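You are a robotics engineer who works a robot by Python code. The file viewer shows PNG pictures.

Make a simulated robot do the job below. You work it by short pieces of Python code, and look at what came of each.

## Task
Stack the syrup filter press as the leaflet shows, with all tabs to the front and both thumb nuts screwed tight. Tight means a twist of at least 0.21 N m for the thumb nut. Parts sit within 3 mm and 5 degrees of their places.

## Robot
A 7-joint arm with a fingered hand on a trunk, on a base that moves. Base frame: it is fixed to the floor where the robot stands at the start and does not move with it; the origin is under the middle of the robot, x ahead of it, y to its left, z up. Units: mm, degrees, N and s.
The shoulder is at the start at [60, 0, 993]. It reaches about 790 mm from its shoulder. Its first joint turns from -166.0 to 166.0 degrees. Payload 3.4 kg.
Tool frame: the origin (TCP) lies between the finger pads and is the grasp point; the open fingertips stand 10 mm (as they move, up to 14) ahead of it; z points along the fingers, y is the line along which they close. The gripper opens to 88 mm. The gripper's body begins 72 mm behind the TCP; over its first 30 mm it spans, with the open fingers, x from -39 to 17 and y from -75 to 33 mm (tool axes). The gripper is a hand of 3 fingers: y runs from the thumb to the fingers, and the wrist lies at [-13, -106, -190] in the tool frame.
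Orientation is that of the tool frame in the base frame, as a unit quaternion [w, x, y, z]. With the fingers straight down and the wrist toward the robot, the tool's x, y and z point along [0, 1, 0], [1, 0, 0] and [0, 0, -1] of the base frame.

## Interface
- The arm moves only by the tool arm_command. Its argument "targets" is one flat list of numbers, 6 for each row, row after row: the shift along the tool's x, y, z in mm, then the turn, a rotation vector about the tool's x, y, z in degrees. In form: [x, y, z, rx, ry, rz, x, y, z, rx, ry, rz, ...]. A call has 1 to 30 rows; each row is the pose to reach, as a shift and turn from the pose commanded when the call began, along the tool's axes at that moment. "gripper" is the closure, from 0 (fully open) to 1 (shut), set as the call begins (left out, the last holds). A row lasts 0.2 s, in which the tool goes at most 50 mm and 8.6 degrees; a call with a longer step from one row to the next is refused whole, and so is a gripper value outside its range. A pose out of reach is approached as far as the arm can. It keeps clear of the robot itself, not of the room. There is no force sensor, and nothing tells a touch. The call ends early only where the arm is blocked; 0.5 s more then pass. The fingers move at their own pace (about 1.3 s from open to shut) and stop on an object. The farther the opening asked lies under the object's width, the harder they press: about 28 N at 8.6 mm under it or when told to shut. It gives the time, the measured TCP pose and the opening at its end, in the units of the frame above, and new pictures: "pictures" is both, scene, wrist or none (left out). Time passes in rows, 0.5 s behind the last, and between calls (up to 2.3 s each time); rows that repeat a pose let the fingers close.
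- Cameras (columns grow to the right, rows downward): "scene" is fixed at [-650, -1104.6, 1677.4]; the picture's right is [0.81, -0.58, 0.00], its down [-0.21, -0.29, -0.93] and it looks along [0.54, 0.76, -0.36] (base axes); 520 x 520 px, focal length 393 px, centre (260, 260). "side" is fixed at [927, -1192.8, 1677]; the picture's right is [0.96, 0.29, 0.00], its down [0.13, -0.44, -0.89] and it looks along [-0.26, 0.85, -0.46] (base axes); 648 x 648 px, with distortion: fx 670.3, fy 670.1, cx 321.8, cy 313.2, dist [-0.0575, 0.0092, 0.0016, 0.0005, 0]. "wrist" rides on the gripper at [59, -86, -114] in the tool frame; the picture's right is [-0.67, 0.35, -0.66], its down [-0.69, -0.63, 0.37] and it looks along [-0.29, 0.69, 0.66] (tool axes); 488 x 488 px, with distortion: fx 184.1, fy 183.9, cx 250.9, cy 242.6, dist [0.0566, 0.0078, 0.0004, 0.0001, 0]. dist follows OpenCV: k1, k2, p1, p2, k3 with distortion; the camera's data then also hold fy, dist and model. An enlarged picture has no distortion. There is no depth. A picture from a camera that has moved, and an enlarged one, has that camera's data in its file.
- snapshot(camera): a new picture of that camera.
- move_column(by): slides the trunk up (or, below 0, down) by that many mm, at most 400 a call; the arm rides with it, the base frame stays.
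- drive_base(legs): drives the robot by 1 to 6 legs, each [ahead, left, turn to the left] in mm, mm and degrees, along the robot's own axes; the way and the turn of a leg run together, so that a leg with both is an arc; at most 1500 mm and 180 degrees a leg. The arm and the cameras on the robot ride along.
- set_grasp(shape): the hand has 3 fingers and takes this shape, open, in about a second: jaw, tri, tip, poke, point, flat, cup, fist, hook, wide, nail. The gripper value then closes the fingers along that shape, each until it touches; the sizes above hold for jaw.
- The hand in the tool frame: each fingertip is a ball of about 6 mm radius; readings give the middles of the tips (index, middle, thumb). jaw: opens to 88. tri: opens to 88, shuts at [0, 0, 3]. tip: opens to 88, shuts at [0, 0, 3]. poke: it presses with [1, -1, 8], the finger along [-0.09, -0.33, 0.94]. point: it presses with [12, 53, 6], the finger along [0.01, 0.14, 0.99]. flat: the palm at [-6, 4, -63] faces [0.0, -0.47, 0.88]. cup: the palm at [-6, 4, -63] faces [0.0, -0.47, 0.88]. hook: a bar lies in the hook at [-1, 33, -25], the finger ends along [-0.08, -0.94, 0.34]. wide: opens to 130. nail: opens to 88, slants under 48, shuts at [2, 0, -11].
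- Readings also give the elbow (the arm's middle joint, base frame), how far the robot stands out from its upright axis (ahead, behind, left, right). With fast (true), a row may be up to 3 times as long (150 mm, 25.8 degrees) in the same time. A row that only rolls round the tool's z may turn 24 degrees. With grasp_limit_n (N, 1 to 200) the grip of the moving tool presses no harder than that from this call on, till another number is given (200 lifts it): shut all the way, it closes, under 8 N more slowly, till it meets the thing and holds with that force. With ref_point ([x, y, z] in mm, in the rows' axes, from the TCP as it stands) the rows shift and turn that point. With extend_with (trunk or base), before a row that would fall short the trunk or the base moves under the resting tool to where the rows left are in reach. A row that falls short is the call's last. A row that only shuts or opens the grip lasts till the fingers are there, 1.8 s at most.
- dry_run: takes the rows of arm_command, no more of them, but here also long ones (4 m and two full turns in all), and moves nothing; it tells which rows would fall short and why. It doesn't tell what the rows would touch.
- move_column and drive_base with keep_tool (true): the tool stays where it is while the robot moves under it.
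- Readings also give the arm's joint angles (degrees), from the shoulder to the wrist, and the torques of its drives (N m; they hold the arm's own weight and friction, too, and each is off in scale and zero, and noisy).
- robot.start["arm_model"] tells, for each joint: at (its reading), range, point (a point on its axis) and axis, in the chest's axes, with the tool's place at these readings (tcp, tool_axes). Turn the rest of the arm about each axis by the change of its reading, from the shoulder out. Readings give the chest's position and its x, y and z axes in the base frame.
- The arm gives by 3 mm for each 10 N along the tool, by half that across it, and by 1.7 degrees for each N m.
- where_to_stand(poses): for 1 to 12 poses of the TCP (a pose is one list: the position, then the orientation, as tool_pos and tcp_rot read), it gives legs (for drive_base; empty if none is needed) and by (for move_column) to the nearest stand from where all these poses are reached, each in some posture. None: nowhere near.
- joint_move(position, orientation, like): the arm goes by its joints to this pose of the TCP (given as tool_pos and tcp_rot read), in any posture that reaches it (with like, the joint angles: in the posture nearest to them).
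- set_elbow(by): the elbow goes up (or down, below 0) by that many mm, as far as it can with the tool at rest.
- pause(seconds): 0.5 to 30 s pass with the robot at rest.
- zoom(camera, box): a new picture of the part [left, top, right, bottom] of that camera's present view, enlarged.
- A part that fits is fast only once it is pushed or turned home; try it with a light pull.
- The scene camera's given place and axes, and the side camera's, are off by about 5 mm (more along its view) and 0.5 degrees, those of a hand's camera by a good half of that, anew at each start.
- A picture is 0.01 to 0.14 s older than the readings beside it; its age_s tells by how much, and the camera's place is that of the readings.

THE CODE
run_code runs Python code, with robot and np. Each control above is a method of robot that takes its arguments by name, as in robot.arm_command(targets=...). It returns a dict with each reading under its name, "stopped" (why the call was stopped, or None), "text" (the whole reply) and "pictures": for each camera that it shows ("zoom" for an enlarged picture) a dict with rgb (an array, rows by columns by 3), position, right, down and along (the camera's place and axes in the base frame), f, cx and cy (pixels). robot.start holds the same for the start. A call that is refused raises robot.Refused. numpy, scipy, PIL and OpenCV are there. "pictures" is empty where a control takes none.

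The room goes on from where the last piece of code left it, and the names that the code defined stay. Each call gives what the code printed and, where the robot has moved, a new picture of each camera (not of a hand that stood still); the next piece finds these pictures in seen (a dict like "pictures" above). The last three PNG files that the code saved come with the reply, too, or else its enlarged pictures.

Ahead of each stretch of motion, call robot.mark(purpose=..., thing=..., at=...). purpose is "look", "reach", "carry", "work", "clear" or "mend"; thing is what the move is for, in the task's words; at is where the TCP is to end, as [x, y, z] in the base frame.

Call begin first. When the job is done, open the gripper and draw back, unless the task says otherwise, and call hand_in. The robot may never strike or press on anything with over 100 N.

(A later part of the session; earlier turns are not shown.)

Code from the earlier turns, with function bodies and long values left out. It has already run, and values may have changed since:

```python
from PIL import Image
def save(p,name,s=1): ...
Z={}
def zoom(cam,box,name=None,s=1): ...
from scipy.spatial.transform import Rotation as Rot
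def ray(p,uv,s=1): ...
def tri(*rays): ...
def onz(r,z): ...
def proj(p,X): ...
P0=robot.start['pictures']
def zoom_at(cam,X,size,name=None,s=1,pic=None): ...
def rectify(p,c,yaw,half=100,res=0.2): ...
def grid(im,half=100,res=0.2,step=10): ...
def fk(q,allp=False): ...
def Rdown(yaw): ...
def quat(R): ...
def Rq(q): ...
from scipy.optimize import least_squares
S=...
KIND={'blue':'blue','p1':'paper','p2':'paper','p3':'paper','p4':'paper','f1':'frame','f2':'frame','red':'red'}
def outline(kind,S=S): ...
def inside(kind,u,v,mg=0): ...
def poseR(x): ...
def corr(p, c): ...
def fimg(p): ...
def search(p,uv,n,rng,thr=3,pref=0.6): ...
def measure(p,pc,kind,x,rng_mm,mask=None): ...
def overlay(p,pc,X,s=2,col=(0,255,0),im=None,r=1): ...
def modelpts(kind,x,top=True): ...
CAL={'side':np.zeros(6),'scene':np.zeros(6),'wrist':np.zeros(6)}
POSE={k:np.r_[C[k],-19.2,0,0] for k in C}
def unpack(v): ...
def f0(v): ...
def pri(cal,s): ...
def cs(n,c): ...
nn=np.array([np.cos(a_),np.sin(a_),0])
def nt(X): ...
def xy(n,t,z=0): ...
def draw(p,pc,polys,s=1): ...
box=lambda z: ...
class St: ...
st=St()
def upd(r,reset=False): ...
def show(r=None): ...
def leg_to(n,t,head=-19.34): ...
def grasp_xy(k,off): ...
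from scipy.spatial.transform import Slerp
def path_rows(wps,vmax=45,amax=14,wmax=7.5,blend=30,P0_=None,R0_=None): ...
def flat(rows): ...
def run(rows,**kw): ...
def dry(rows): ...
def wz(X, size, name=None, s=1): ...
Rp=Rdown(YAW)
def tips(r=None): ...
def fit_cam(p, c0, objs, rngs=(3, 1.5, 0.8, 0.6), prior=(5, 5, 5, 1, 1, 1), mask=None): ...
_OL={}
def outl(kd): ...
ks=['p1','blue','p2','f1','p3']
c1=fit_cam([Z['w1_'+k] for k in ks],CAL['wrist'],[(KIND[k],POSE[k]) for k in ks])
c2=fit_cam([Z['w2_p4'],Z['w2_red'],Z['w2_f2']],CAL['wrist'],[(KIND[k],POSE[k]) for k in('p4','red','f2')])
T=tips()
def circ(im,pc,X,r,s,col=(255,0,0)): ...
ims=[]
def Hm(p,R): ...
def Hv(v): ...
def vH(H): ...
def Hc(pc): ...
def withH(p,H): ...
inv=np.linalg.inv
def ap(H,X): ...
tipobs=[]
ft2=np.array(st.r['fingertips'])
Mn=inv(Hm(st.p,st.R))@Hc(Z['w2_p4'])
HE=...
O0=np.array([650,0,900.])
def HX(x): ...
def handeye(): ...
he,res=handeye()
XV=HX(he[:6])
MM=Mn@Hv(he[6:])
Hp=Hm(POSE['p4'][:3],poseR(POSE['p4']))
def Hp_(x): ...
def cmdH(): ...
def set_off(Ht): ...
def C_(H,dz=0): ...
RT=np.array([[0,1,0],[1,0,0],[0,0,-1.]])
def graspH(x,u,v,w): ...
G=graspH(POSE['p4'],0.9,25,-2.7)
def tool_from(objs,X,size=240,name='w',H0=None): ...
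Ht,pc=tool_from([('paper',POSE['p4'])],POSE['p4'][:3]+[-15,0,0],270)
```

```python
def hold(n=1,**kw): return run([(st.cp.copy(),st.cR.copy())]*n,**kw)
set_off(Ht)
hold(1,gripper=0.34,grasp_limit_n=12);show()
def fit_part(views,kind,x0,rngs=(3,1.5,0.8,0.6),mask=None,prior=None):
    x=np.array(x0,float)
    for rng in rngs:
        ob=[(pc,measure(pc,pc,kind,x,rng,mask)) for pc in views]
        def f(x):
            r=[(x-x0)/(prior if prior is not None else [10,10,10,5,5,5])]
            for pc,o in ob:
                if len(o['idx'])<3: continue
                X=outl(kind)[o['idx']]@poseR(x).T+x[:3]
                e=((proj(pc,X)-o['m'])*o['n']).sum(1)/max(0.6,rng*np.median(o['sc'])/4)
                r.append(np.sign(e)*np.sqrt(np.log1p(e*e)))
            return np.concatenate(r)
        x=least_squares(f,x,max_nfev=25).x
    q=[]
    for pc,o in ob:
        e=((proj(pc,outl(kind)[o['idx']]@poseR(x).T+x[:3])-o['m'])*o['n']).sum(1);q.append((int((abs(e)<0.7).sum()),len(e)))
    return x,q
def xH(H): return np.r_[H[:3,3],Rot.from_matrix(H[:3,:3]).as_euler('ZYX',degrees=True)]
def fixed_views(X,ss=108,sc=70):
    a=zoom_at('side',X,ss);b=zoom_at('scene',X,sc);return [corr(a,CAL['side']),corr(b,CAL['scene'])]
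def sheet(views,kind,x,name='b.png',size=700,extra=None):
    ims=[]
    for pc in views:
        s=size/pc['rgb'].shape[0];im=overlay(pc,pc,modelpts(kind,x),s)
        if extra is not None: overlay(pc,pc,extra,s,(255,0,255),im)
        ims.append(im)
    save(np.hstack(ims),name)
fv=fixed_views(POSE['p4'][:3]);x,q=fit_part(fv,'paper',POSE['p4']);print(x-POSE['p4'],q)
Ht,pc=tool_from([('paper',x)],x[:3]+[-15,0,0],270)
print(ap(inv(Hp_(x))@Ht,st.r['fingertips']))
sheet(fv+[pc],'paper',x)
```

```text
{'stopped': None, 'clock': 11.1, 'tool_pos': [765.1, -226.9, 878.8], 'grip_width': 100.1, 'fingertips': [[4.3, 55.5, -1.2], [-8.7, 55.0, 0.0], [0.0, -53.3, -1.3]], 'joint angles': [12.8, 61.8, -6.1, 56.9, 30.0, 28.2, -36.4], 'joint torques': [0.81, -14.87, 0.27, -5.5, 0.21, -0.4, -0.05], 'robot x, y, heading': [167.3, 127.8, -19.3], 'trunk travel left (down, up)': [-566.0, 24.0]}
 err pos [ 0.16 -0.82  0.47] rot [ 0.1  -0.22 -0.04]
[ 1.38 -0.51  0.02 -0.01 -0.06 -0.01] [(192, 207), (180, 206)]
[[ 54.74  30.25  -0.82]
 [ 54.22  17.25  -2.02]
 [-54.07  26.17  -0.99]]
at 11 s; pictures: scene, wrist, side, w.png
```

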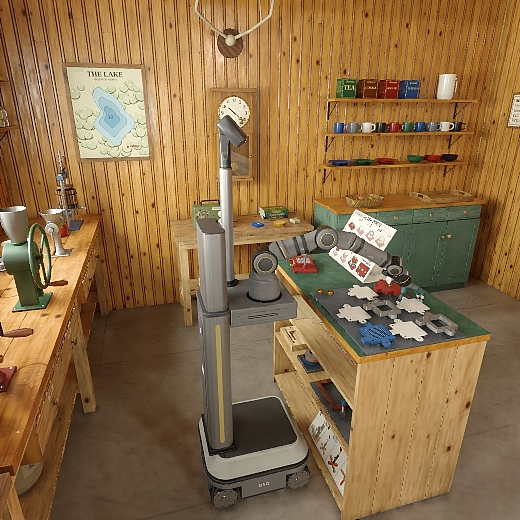

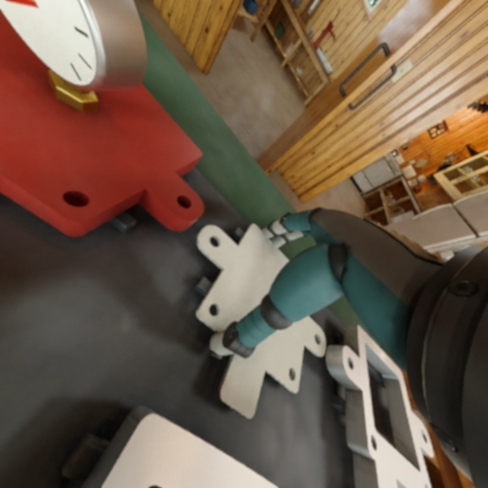

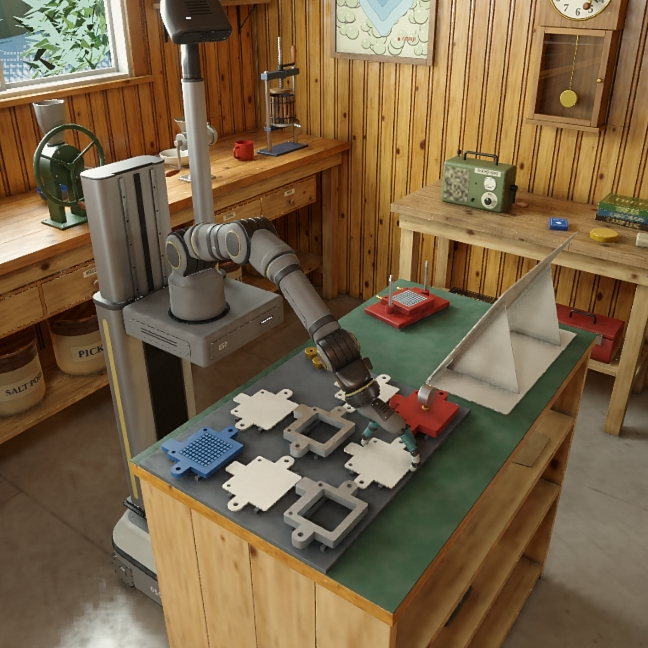

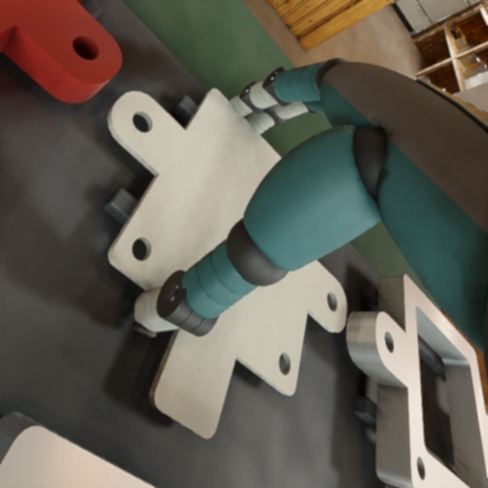

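```python
held=inv(Ht)@Hp_(x);print(vH(held))
PR=np.array([689.7,383.1,898.8,-32.2,0,0])
def fit_press(views,x0,zs=np.r_[np.arange(8,66,3.),np.arange(71,84,2.)],ports=True,rngs=(1.5,1,0.7),free=(0,1,2,3),rods=(1,-1)):
    x=np.array(x0,float);rad=np.array([4.,3.9,3.8]);free=list(free)
    def geom(pc,x,rad):
        H=Hp_(x);X=[];Tg=[]
        for s in rods:
            for z in zs:
                c=ap(H,[0,68*s,z]);d=c-pc['position'];a=np.cross(d,H[:3,2]);a/=np.linalg.norm(a)
                r=rad[0] if z<68 else rad[1];dd=d-H[:3,2]*(d@H[:3,2]);L=np.linalg.norm(dd);k=r/L
                for sg in(1,-1): X.append(c+r*(sg*a*np.sqrt(1-k*k)-k*dd/L));Tg.append(H[:3,2])
        if ports:
            for s in(1,-1):
                for a in np.radians(np.arange(0,360,20)):
                    X.append(ap(H,[-41+rad[2]*np.cos(a),41*s+rad[2]*np.sin(a),0]));Tg.append(H[:3,:3]@[-np.sin(a),np.cos(a),0])
        return np.array(X),np.array(Tg)
    for rng in rngs:
        ob=[]
        for pc in views:
            X,Tg=geom(pc,x,rad);uv=proj(pc,X);t=proj(pc,X+0.1*Tg)-uv;t/=np.linalg.norm(t,axis=1)[:,None];n=np.stack([t[:,1],-t[:,0]],-1)
            sc=pc['f']/np.median((X-pc['position'])@pc['along'])
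            m,ok,g=search(pc,uv,n,max(2,rng*sc));ob.append((pc,m,n,ok,sc))
        def f(v):
            xx=x.copy();xx[free]=v[:len(free)];r=[(v[len(free):]-[4,3.9,3.8])/0.3,(xx-x0)/5]
            for pc,m,n,ok,sc in ob:
                e=((proj(pc,geom(pc,xx,v[len(free):])[0])-m)*n).sum(1)[ok]/max(0.6,rng*sc/4);r.append(np.sign(e)*np.sqrt(np.log1p(e*e)))
            return np.concatenate(r)
        v=least_squares(f,np.r_[x[free],rad],max_nfev=20).x;x[free]=v[:len(free)];rad=v[len(free):]
    return x,rad,geom
pv=[corr(Z['side_press'],CAL['side']),corr(Z['scene_press'],CAL['scene'])]
PR,rad,geom=fit_press(pv,PR);print(PR,rad)
ims=[]
for pc in pv:
    s=1000/pc['rgb'].shape[0];im=overlay(pc,pc,geom(pc,PR,rad)[0],s)
    th=np.radians(np.arange(0,360,30))
    for sg in(1,-1): overlay(pc,pc,ap(Hp_(PR),np.c_[2.8*np.cos(th),68*sg+2.8*np.sin(th),0*th+86]),s,(255,0,0),im)
    ims.append(im)
save(np.hstack(ims),'press.png')
```

```text
[ -26.06    0.82   -2.15 -127.33 -127.07   -0.13]
[689.73 383.39 898.62 -32.23   0.     0.  ] [4.02 3.84 3.86]
at 11 s; pictures: press.png
```

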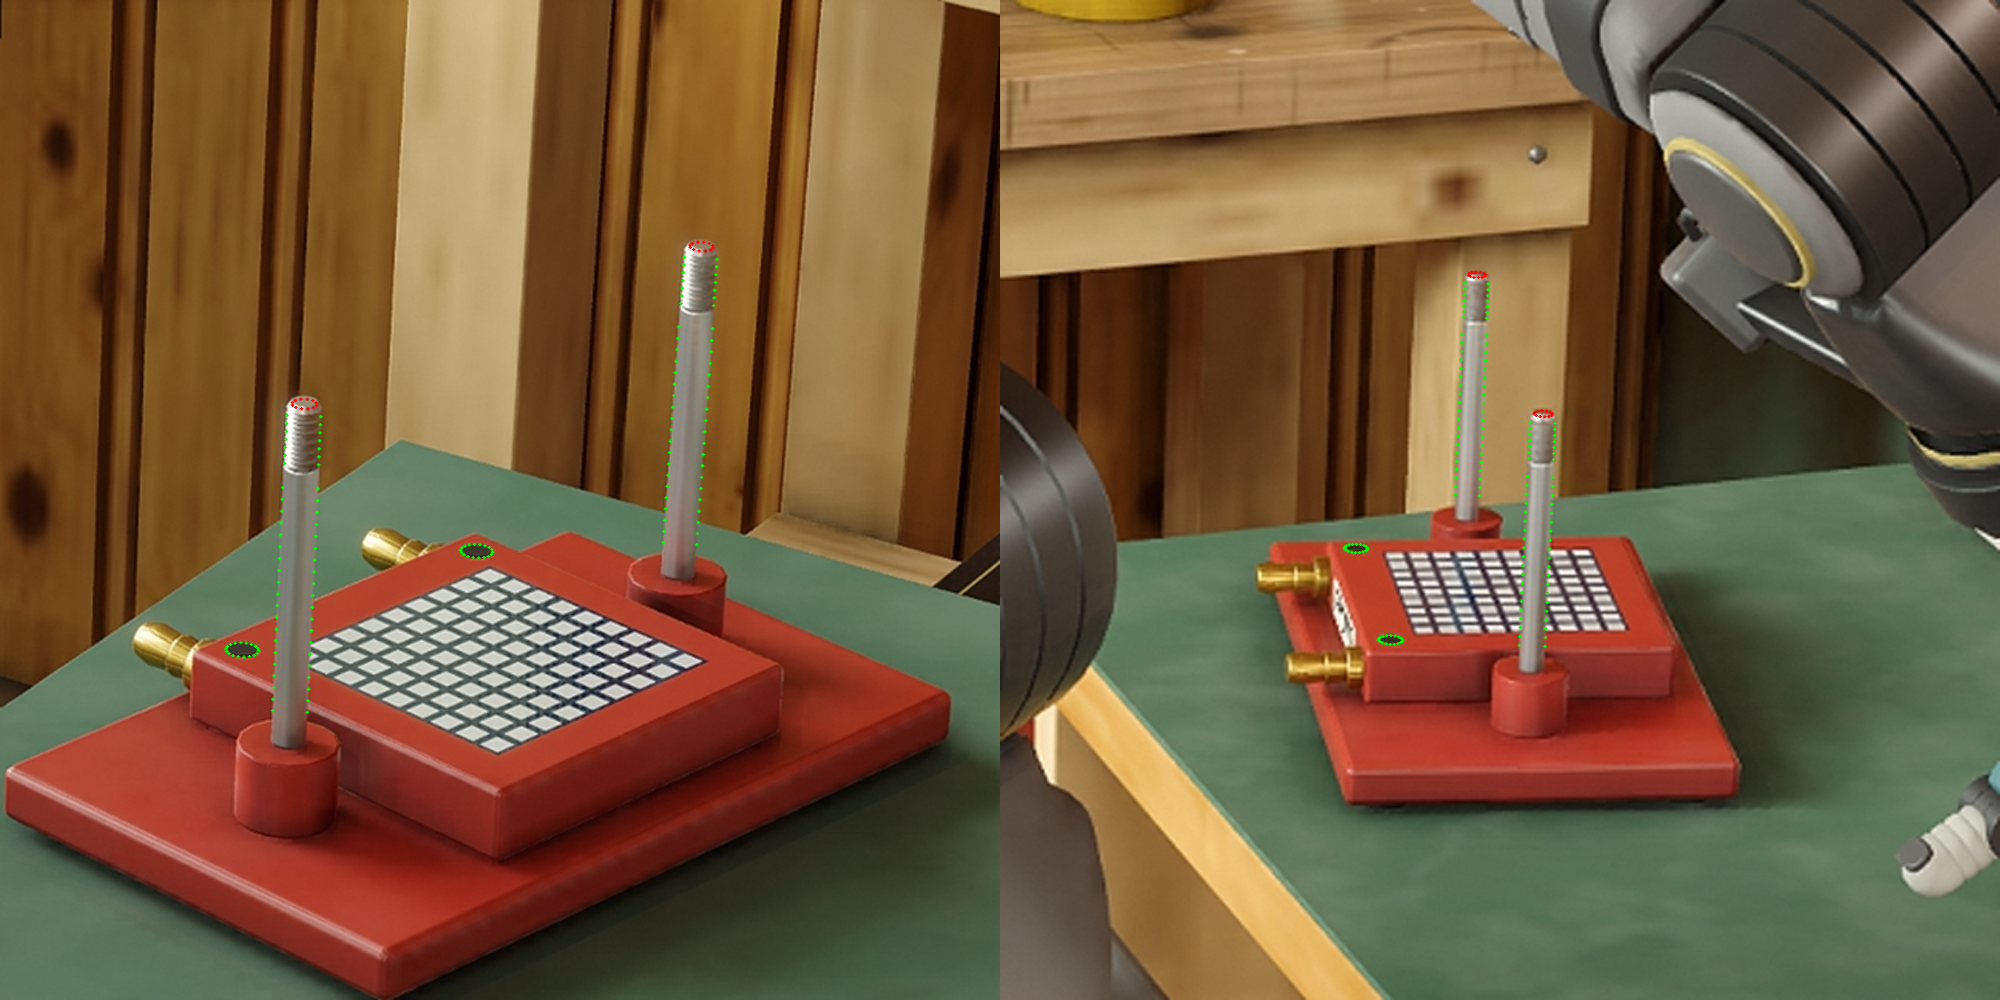

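```python
HPR=Hp_(PR)
def part_target(kind,zb): return HPR@Hm([0,0,zb+S['t_'+kind]],np.eye(3))   # zb: underside above the base's top
def tool_for(kind,zb): return part_target(kind,zb)@inv(held)
robot.mark(purpose='carry',thing='filter paper',at=[float(v) for v in tool_for('paper',0)[:3,3]])
run(path_rows([(st.cp+[0,0,30],None),(st.cp+[0,0,70]-35*nn,None)],amax=10));show()
def look_held(kind,sheetname='b.png',size=650,rngs=(4,2,1,0.6)):
    global held
    H0=Hm(st.cp-st.dp,st.dR.T@st.cR)
    x0=xH(H0@held)
    p=wz(x0[:3]+[-12,5,0],280,None)
    # part in the hand, from the hand camera
    pc=withH(p,H0@MM);xw,qw=fit_part([pc],kind,x0,rngs)
    held=inv(H0)@Hp_(xw)
    fv=fixed_views(xw[:3]);x,q=fit_part(fv,kind,xw,rngs)
    Ht=Hp_(x)@inv(held);pc=withH(p,Ht@MM)
    sheet(fv+[pc],kind,x,sheetname,size)
    print('in hand',xH(Hm([0,0,0],RT)@held),qw,'world',x,q)
    return x,Ht,fv,pc
print(xH(Hm([0,0,0],RT)@held))
x,Ht,fv,pc=look_held('paper')
```

```text
{'stopped': None, 'clock': 12.6, 'tool_pos': [731.5, -214.3, 948.8], 'grip_width': 98.6, 'fingertips': [[5.0, 54.1, -1.3], [-8.7, 55.0, 0.0], [0.0, -53.3, -1.3]], 'joint angles': [13.1, 45.6, -6.2, 72.0, 29.1, 29.7, -37.2], 'joint torques': [0.31, -14.24, 0.09, -5.55, 0.13, -0.28, 0.04], 'robot x, y, heading': [167.3, 127.8, -19.3], 'trunk travel left (down, up)': [-566.0, 24.0]}
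 err pos [-0.42  0.19  0.47] rot [ 0.13 -0.06 -0.13]
[  0.82 -26.06   2.15   0.11   0.14   0.02]
in hand [  0.97 -26.16   2.02  -0.07   0.79  -0.7 ] [(143, 173)] world [ 725.26 -243.57  952.38  -19.58    0.73   -0.71] [(178, 200), (189, 209)]
at 13 s; pictures: scene, wrist, side, b.png
```

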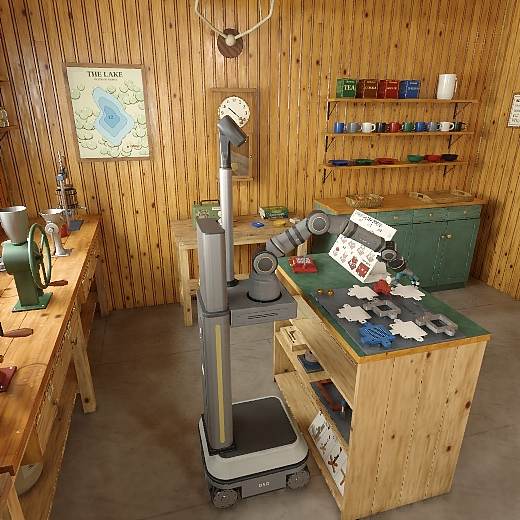

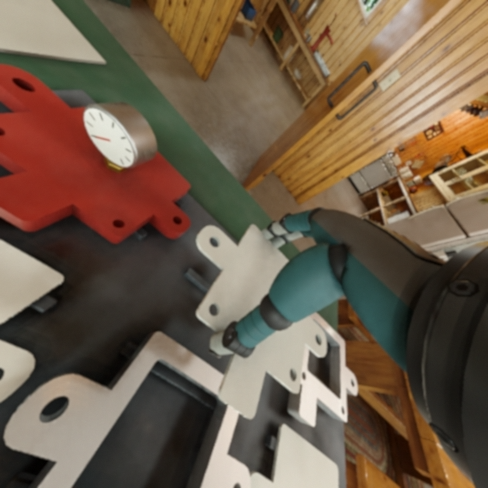

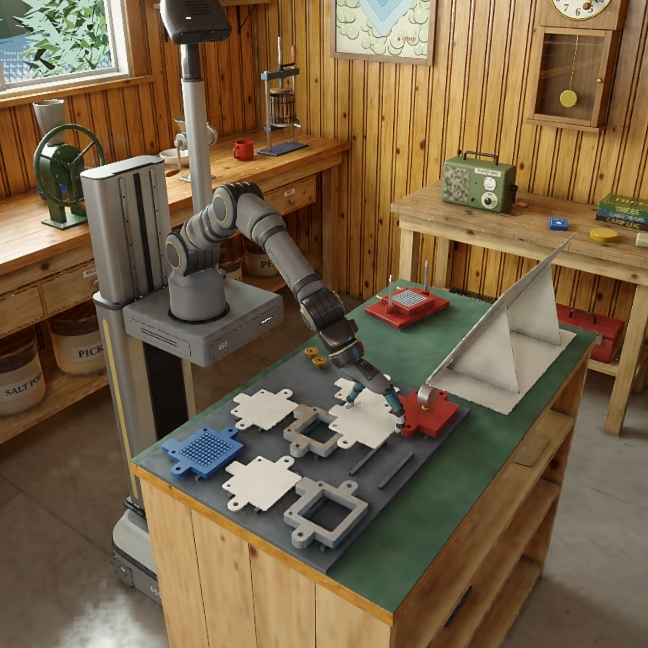

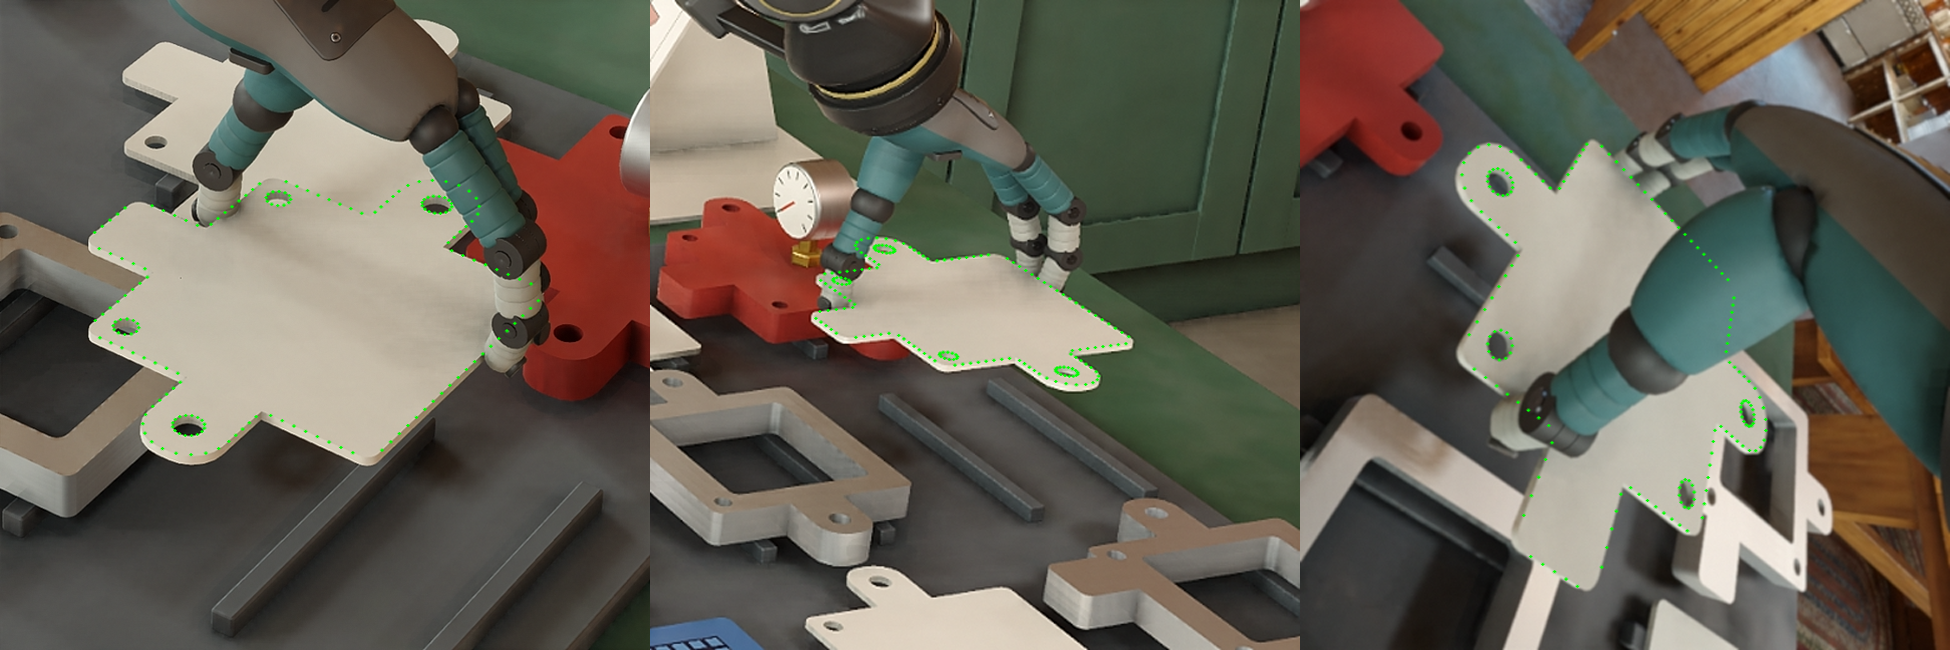

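```python
set_off(Ht)
Hh=tool_for('paper',86+9);ph,Rh=C_(Hh)
Rm=Slerp([0,1],Rot.from_matrix([st.cR,Rh]))
rows=path_rows([(xy(600,120,1000),Rm(0.3).as_matrix()),(xy(535,430,1025),Rm(0.8).as_matrix()),(ph+[0,0,22],Rh),(ph,Rh)],blend=70,amax=12)
dry(rows);run(rows);show()
def report(x,kind):
    H=inv(HPR)@Hp_(x);b=-S['t_'+kind]
    print('underside holes off the rods: L',ap(H,[0,68,b])-[0,68,0],'R',ap(H,[0,-68,b])-[0,-68,0],'ypr',xH(H)[3:])
x,Ht,fv,pc=look_held('paper');report(x,'paper')
xp,rad,geom=fit_press([pc],PR,zs=np.arange(10,84,3.),ports=False,free=(0,1,3));print(xp-PR,rad)
sheet(fv+[pc],'paper',x,extra=geom(pc,PR,rad)[0][::1])
```

```text
every row is in reach
fingertips at the last pose, as now bent (base frame): [[751.0, 385.0, 994.0], [745.0, 373.0, 993.0], [658.0, 438.0, 993.0]]
{'stopped': None, 'clock': 17.4, 'tool_pos': [703.7, 407.9, 992.7], 'grip_width': 81.4, 'fingertips': [[4.8, 46.6, 3.2], [-9.5, 49.6, 3.2], [0.2, -49.0, 1.9]], 'joint angles': [-54.7, 45.6, 12.1, 64.4, -49.1, 67.6, 93.5], 'joint torques': [0.94, -13.67, 0.8, -5.61, -0.48, 0.0, -0.04], 'robot x, y, heading': [167.3, 127.8, -19.3], 'trunk travel left (down, up)': [-566.0, 24.0]}
 err pos [ 1.99 -2.26 -0.25] rot [0.22 0.16 0.15]
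in hand [ -0.1  -24.73   3.61  -0.47   1.93  -3.67] [(38, 60)] world [690.07 384.09 998.29 -32.36   1.59  -2.85] [(38, 74), (40, 67)]
underside holes off the rods: L [-0.11  0.53 93.23] R [ -0.24   0.7  100.  ] ypr [-0.13  1.59 -2.85]
[-7.11  9.1   0.    6.44  0.    0.  ] [3.02 3.25 3.8 ]
at 17 s; pictures: scene, wrist, side
```

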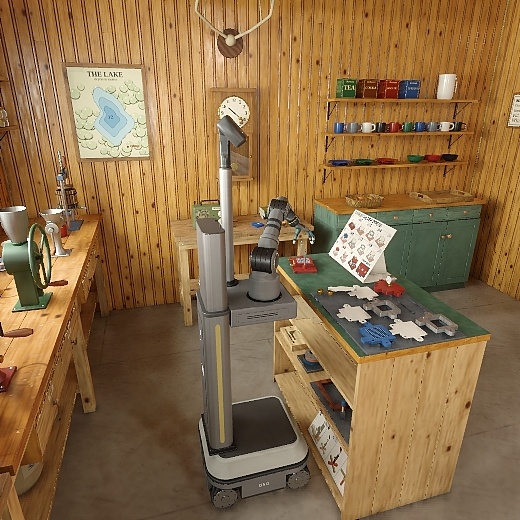

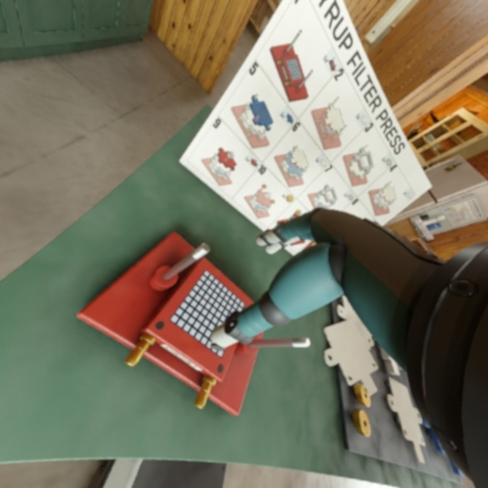

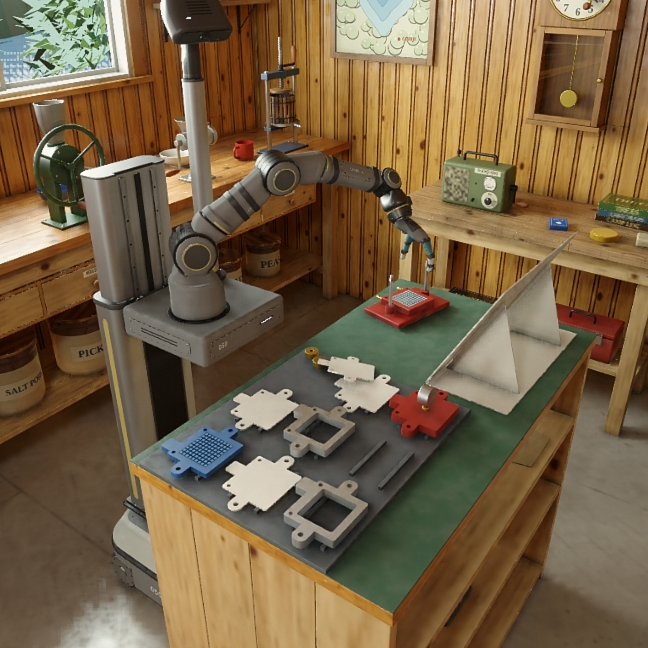

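```python
zoom_at('side',[620,10,890],130,'m1',1.8);zoom_at('scene',[620,10,890],80,'m2',2.2)
wz([620,10,890],150,'m3',2);
```

```text
at 17 s; pictures: m1.png, m2.png, m3.png
```

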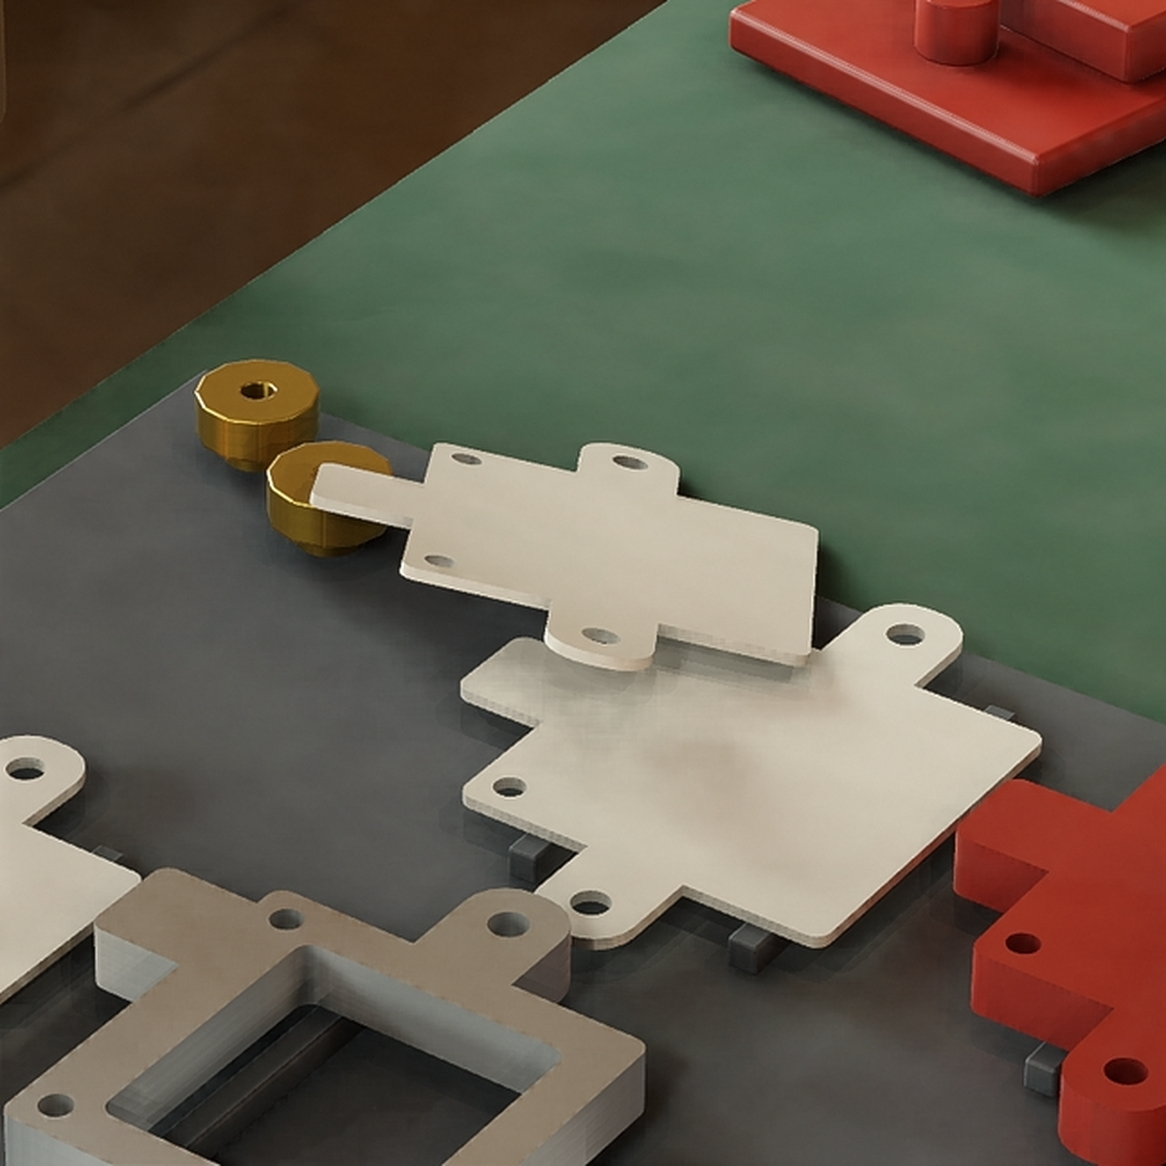

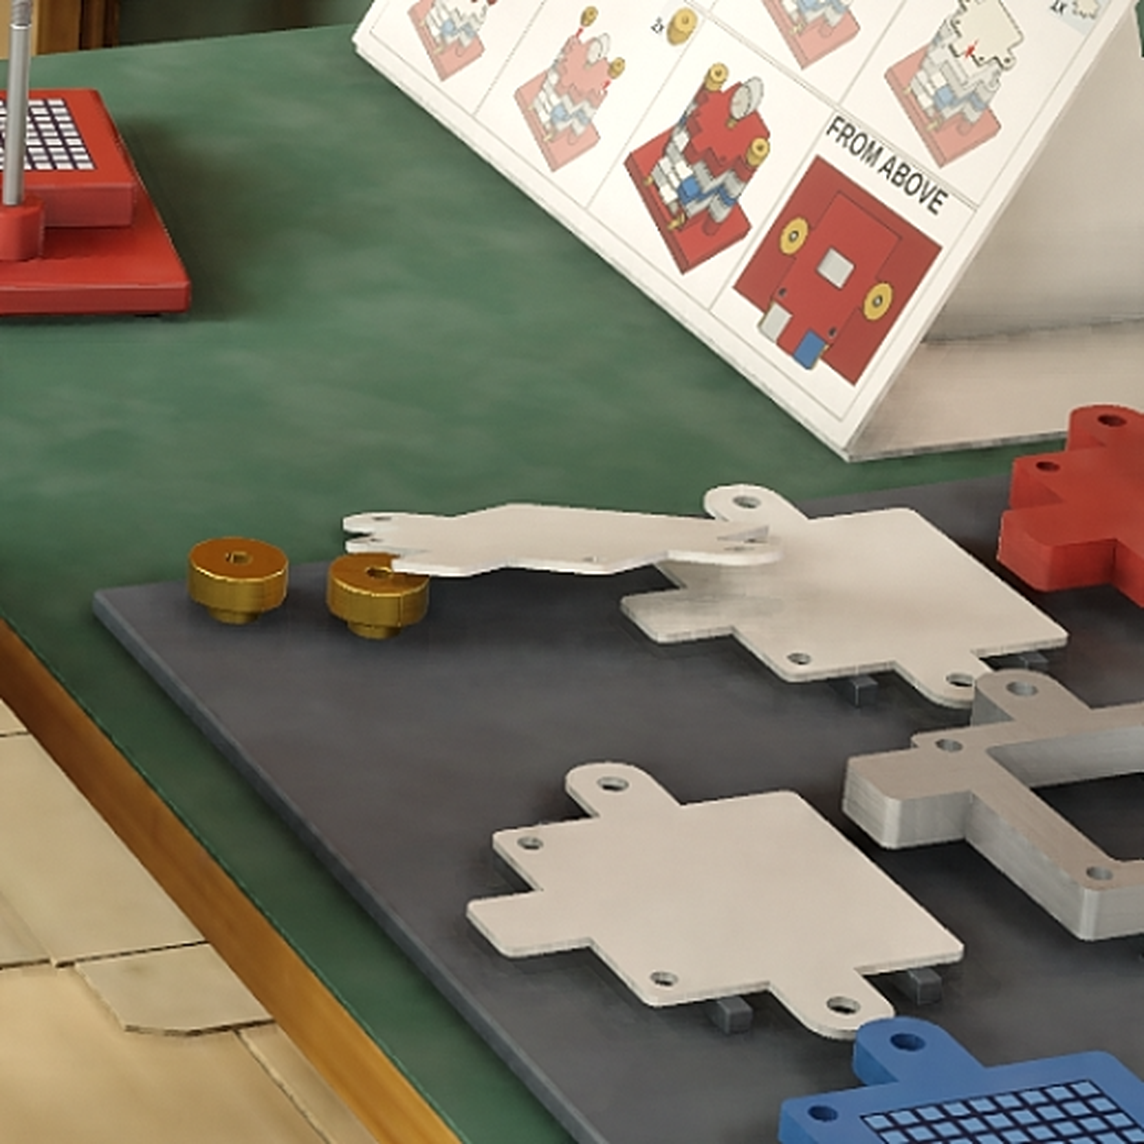

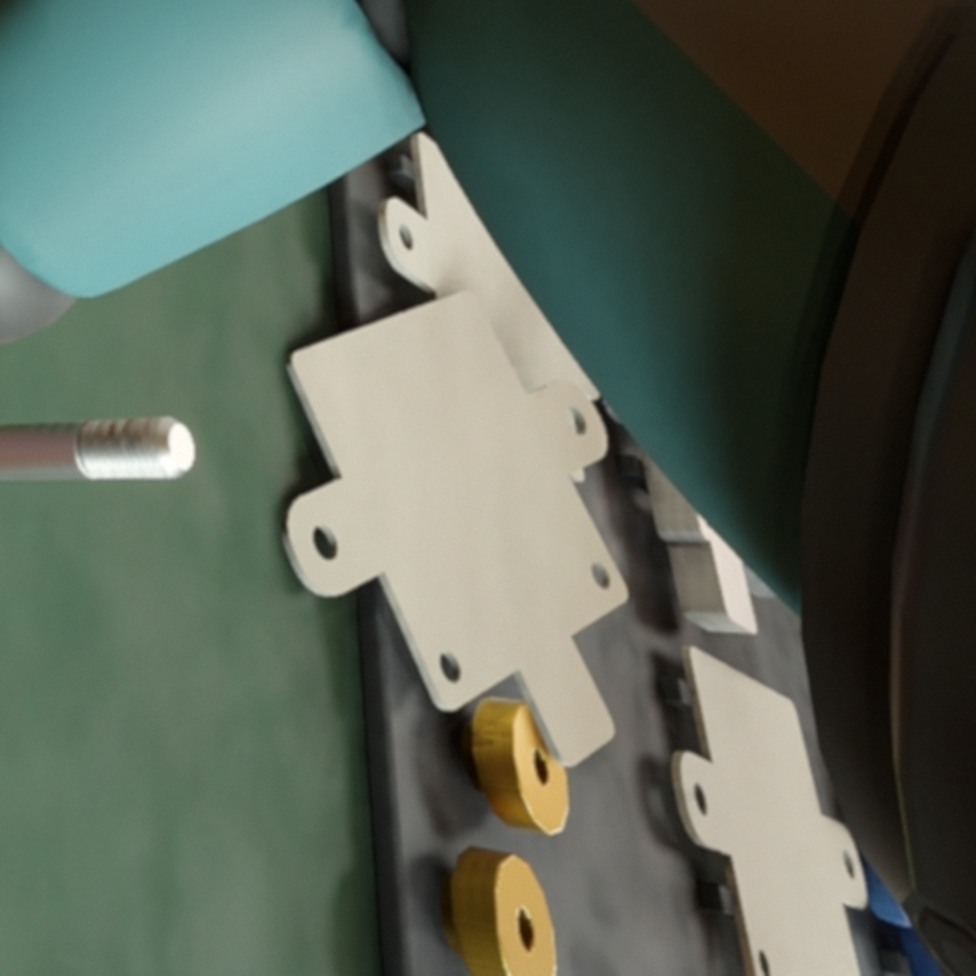

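```python
m1=cs('m1','side');m2=cs('m2','scene')
H0=Hm(st.cp-st.dp,st.dR.T@st.cR)
p=wz(PR[:3]+[0,0,40],280,'wpress')
# tool pose from the rods and ports
pc=withH(p,XV@Hm(st.p,st.R)@MM)
xp,rad,geom=fit_press([pc],PR,zs=np.arange(10,84,3.),ports=True,rngs=(3,2,1,0.7));print(xp-PR,rad)
Hcam=HPR@inv(Hp_(xp))@Hc(pc);Ht=Hcam@inv(MM);print('tool',Ht[:3,3],'cmd',st.cp,'off',st.cp-Ht[:3,3])
m3=withH(Z['m3'],Hcam)
ob={(0,68):[(m1,(630,461),1.8),(m3,(325,541),2)],(0,-68):[(m1,(600,635),1.8),(m3,(576,421),2)],(-41,41):[(m1,(466,458),1.8),(m3,(449,666),2)],(-41,-41):[(m1,(439,560),1.8),(m3,(600,574),2)]}
def f(x): return np.concatenate([proj(c,ap(Hp_(x),[*k,0]))[0]-np.array(uv)/s for k,l in ob.items() for c,uv,s in l])
x0=least_squares(f,[630,50,885,20,0,0]).x;print(x0)
XF,q=fit_part([m1,m2,m3],'paper',x0,(2,1,0.6));print(XF,q)
HF=Hp_(XF)
for nm,pt in dict(tabL=(-76,14),tabR=(-76,-14),tabrootL=(-50,14),FL=(-50,50),FR=(-50,-50),BL=(50,50),BR=(50,-50),earL=(0,81),earR=(0,-81),back=(50,0)).items(): print(nm,ap(HF,[*pt,-3]))
x2,q=fit_part([m1,m2],'paper',POSE['p2']);print('p2',x2-POSE['p2'],q)
N1=tri(ray(m1,(258,389),1.8),ray(m2,(237,556),2.2));N2=tri(ray(m3,(541,767),2),ray(m2,(378,572),2.2));print(N1,N2)
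print('nut2 in paper frame',ap(inv(HF),N2[0]),'nut1',ap(inv(HF),N1[0]))
sheet([m1,m2,m3],'paper',XF,'b.png')
T=ap(Ht,st.r['fingertips'])
zoom_at('side',Ht[:3,3]+[0,0,30],70,'h1',1.5);zoom_at('scene',Ht[:3,3]+[0,0,30],40,'h2',2);
```

```text
[ 1.59 -1.44  0.81 -0.22  0.    0.  ] [3.99 3.94 3.68]
tool [704.51 404.66 994.81] cmd [701.71 410.16 992.95] off [-2.8   5.51 -1.87]
[628.84  28.4  886.49   8.48  10.   -14.01]
[628.77  28.22 886.29   8.56  10.24 -14.08] [(195, 200), (170, 203), (121, 190)]
tabL [551.79  29.63 893.59]
tabR [557.03   2.96 900.29]
tabrootL [577.09  33.44 888.97]
FL [570.36  67.74 880.35]
FR [589.07 -27.54 904.29]
BL [667.67  82.38 862.57]
BR [686.38 -12.89 886.51]
earL [613.21 104.6  864.04]
earR [643.52 -49.75 902.82]
back [677.02  34.75 874.54]
p2 [ 0.26 -0.51 -0.01 -0.12 -0.02  0.02] [(183, 201), (191, 209)]
(array([523.41,  68.53, 890.98]), [0.17, 0.17]) (array([553.39,  34.67, 890.76]), [0.35, 0.35])
nut2 in paper frame [-73.2   19.18  -4.15] nut1 [-97.45  57.     1.05]
at 17 s; pictures: wpress.png, h1.png, h2.png
```

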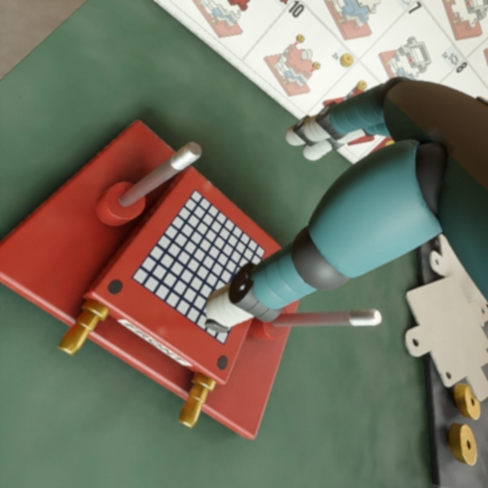

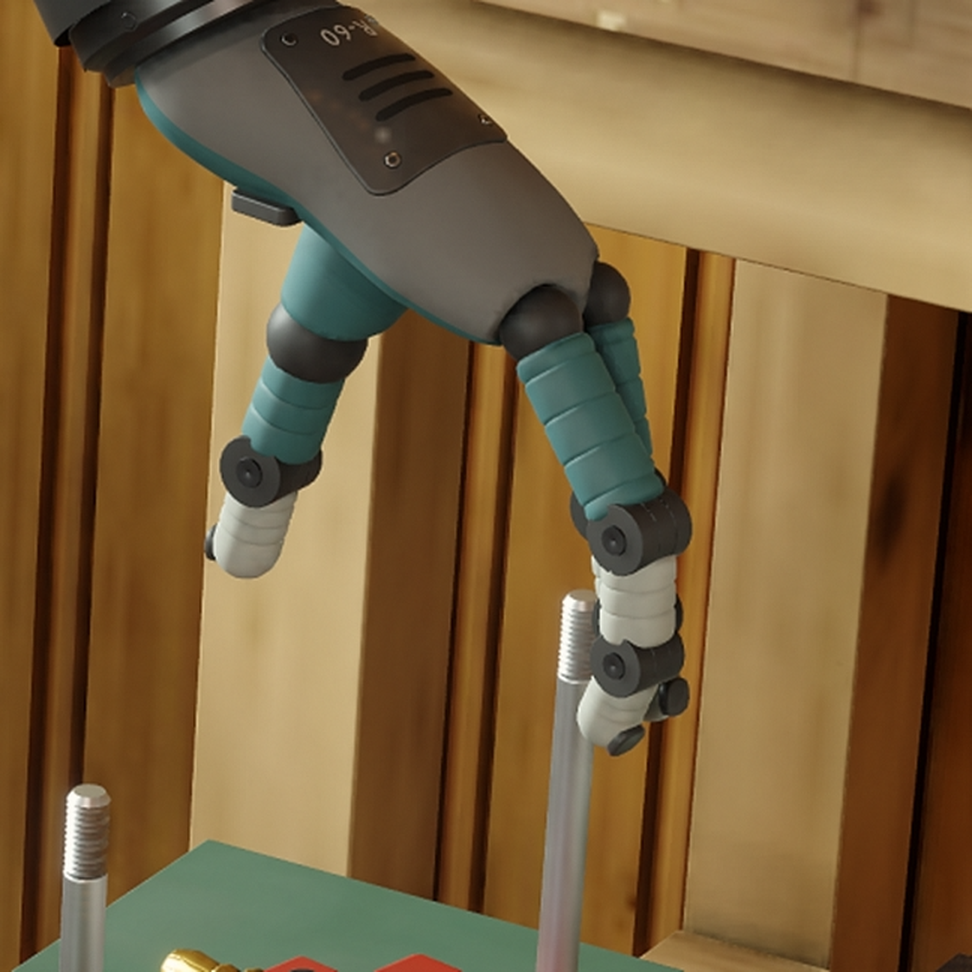

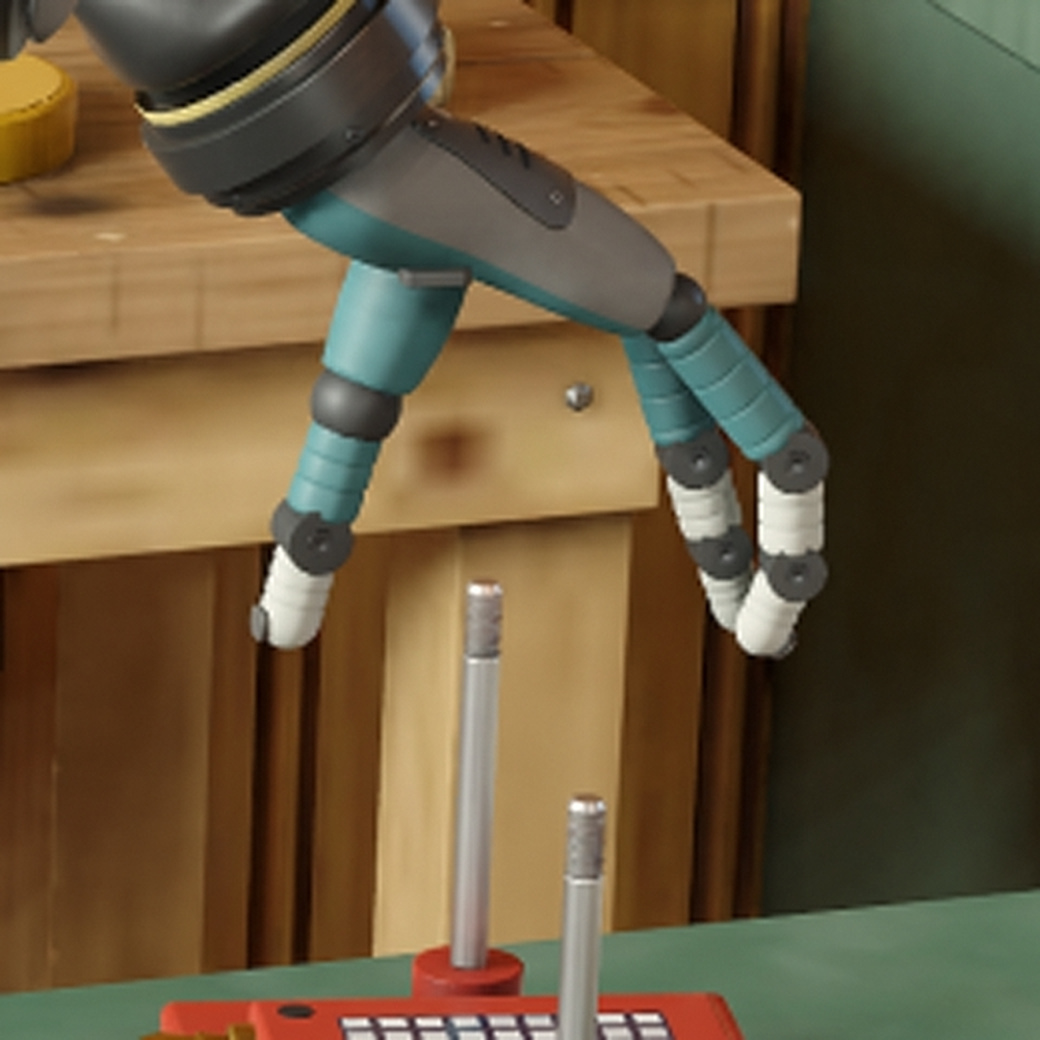

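```python
import os,glob
fs=sorted(glob.glob('*.png'));print([f for f in fs if f[0].isdigit()][-45:])
print(len(rows))
im=Image.open([f for f in fs if f[0].isdigit()][-1]);print(im.info)
```

```text
[]
19
Traceback (most recent call last):
  File "code20", line 5, in <module>
    im=Image.open([f for f in fs if f[0].isdigit()][-1]);print(im.info)
                  ~~~~~~~~~~~~~~~~~~~~~~~~~~~~~~~~~^^^^
IndexError: list index out of range
at 17 s; pictures: none, as the robot has not moved
```

```python
set_off(Ht);st.dp=np.array([-1.5,5.7,-1.7]);st.dR=np.eye(3)
def graspH(x,u,v,w,tilt=0): return Hp_(x)@Hm([u,v,w],Rot.from_euler('y',-tilt,degrees=True).as_matrix()@RT)
G=graspH(POSE['p1'],-0.5,-22.8,-3.9,1.8)
print(ap(inv(Hp_(POSE['p1']))@G,[[4.5,55,-1.3],[-8.7,55,0],[0,-54,-1.4]]))
robot.mark(purpose='reach',thing='filter paper',at=[float(v) for v in G[:3,3]])
pg,Rg=C_(G,12)
Rm=Slerp([0,1],Rot.from_matrix([st.cR,Rg]))
rows=path_rows([(st.cp+[0,0,35],None),(xy(540,330,1020),Rm(0.5).as_matrix()),(pg+[0,0,55],Rg),(pg,Rg)],blend=50)
dry(rows);run(rows,gripper=0.17);show()
Ht,pc=tool_from([('paper',POSE['p1'])],POSE['p1'][:3]+[-15,0,0],280,H0=Hm(st.cp-st.dp,st.cR))
print(ap(inv(Hp_(POSE['p1']))@Ht,st.r['fingertips']),st.cp-Ht[:3,3])
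save(overlay(pc,pc,modelpts('paper',POSE['p1']),2),'b.png')
```

```text
[[ 54.43 -18.3   -0.87]
 [ 54.47 -31.5   -2.17]
 [-54.52 -22.8   -4.2 ]]
every row is in reach
fingertips at the last pose, as now bent (base frame): [[534.0, -190.0, 887.0], [531.0, -204.0, 887.0], [441.0, -163.0, 886.0]]
{'stopped': None, 'clock': 22.6, 'tool_pos': [488.1, -179.9, 889.6], 'grip_width': 102.9, 'fingertips': [[4.6, 59.2, -2.1], [-9.5, 59.9, -2.9], [0.0, -60.1, -3.9]], 'joint angles': [-84.5, -34.5, -121.2, 131.1, -27.4, 1.4, -22.0], 'joint torques': [0.41, 8.11, 2.45, -3.35, 0.11, -0.59, 0.05], 'robot x, y, heading': [167.3, 127.8, -19.3], 'trunk travel left (down, up)': [-566.0, 24.0]}
 err pos [ 1.03 -1.18  0.54] rot [-0.14 -0.23 -0.04]
[[ 59.04 -16.82  12.32]
 [ 59.7  -30.92  13.14]
 [-60.26 -21.34   9.85]] [-2.39  4.5  -1.7 ]
at 23 s; pictures: scene, wrist, side, w.png, b.png
```

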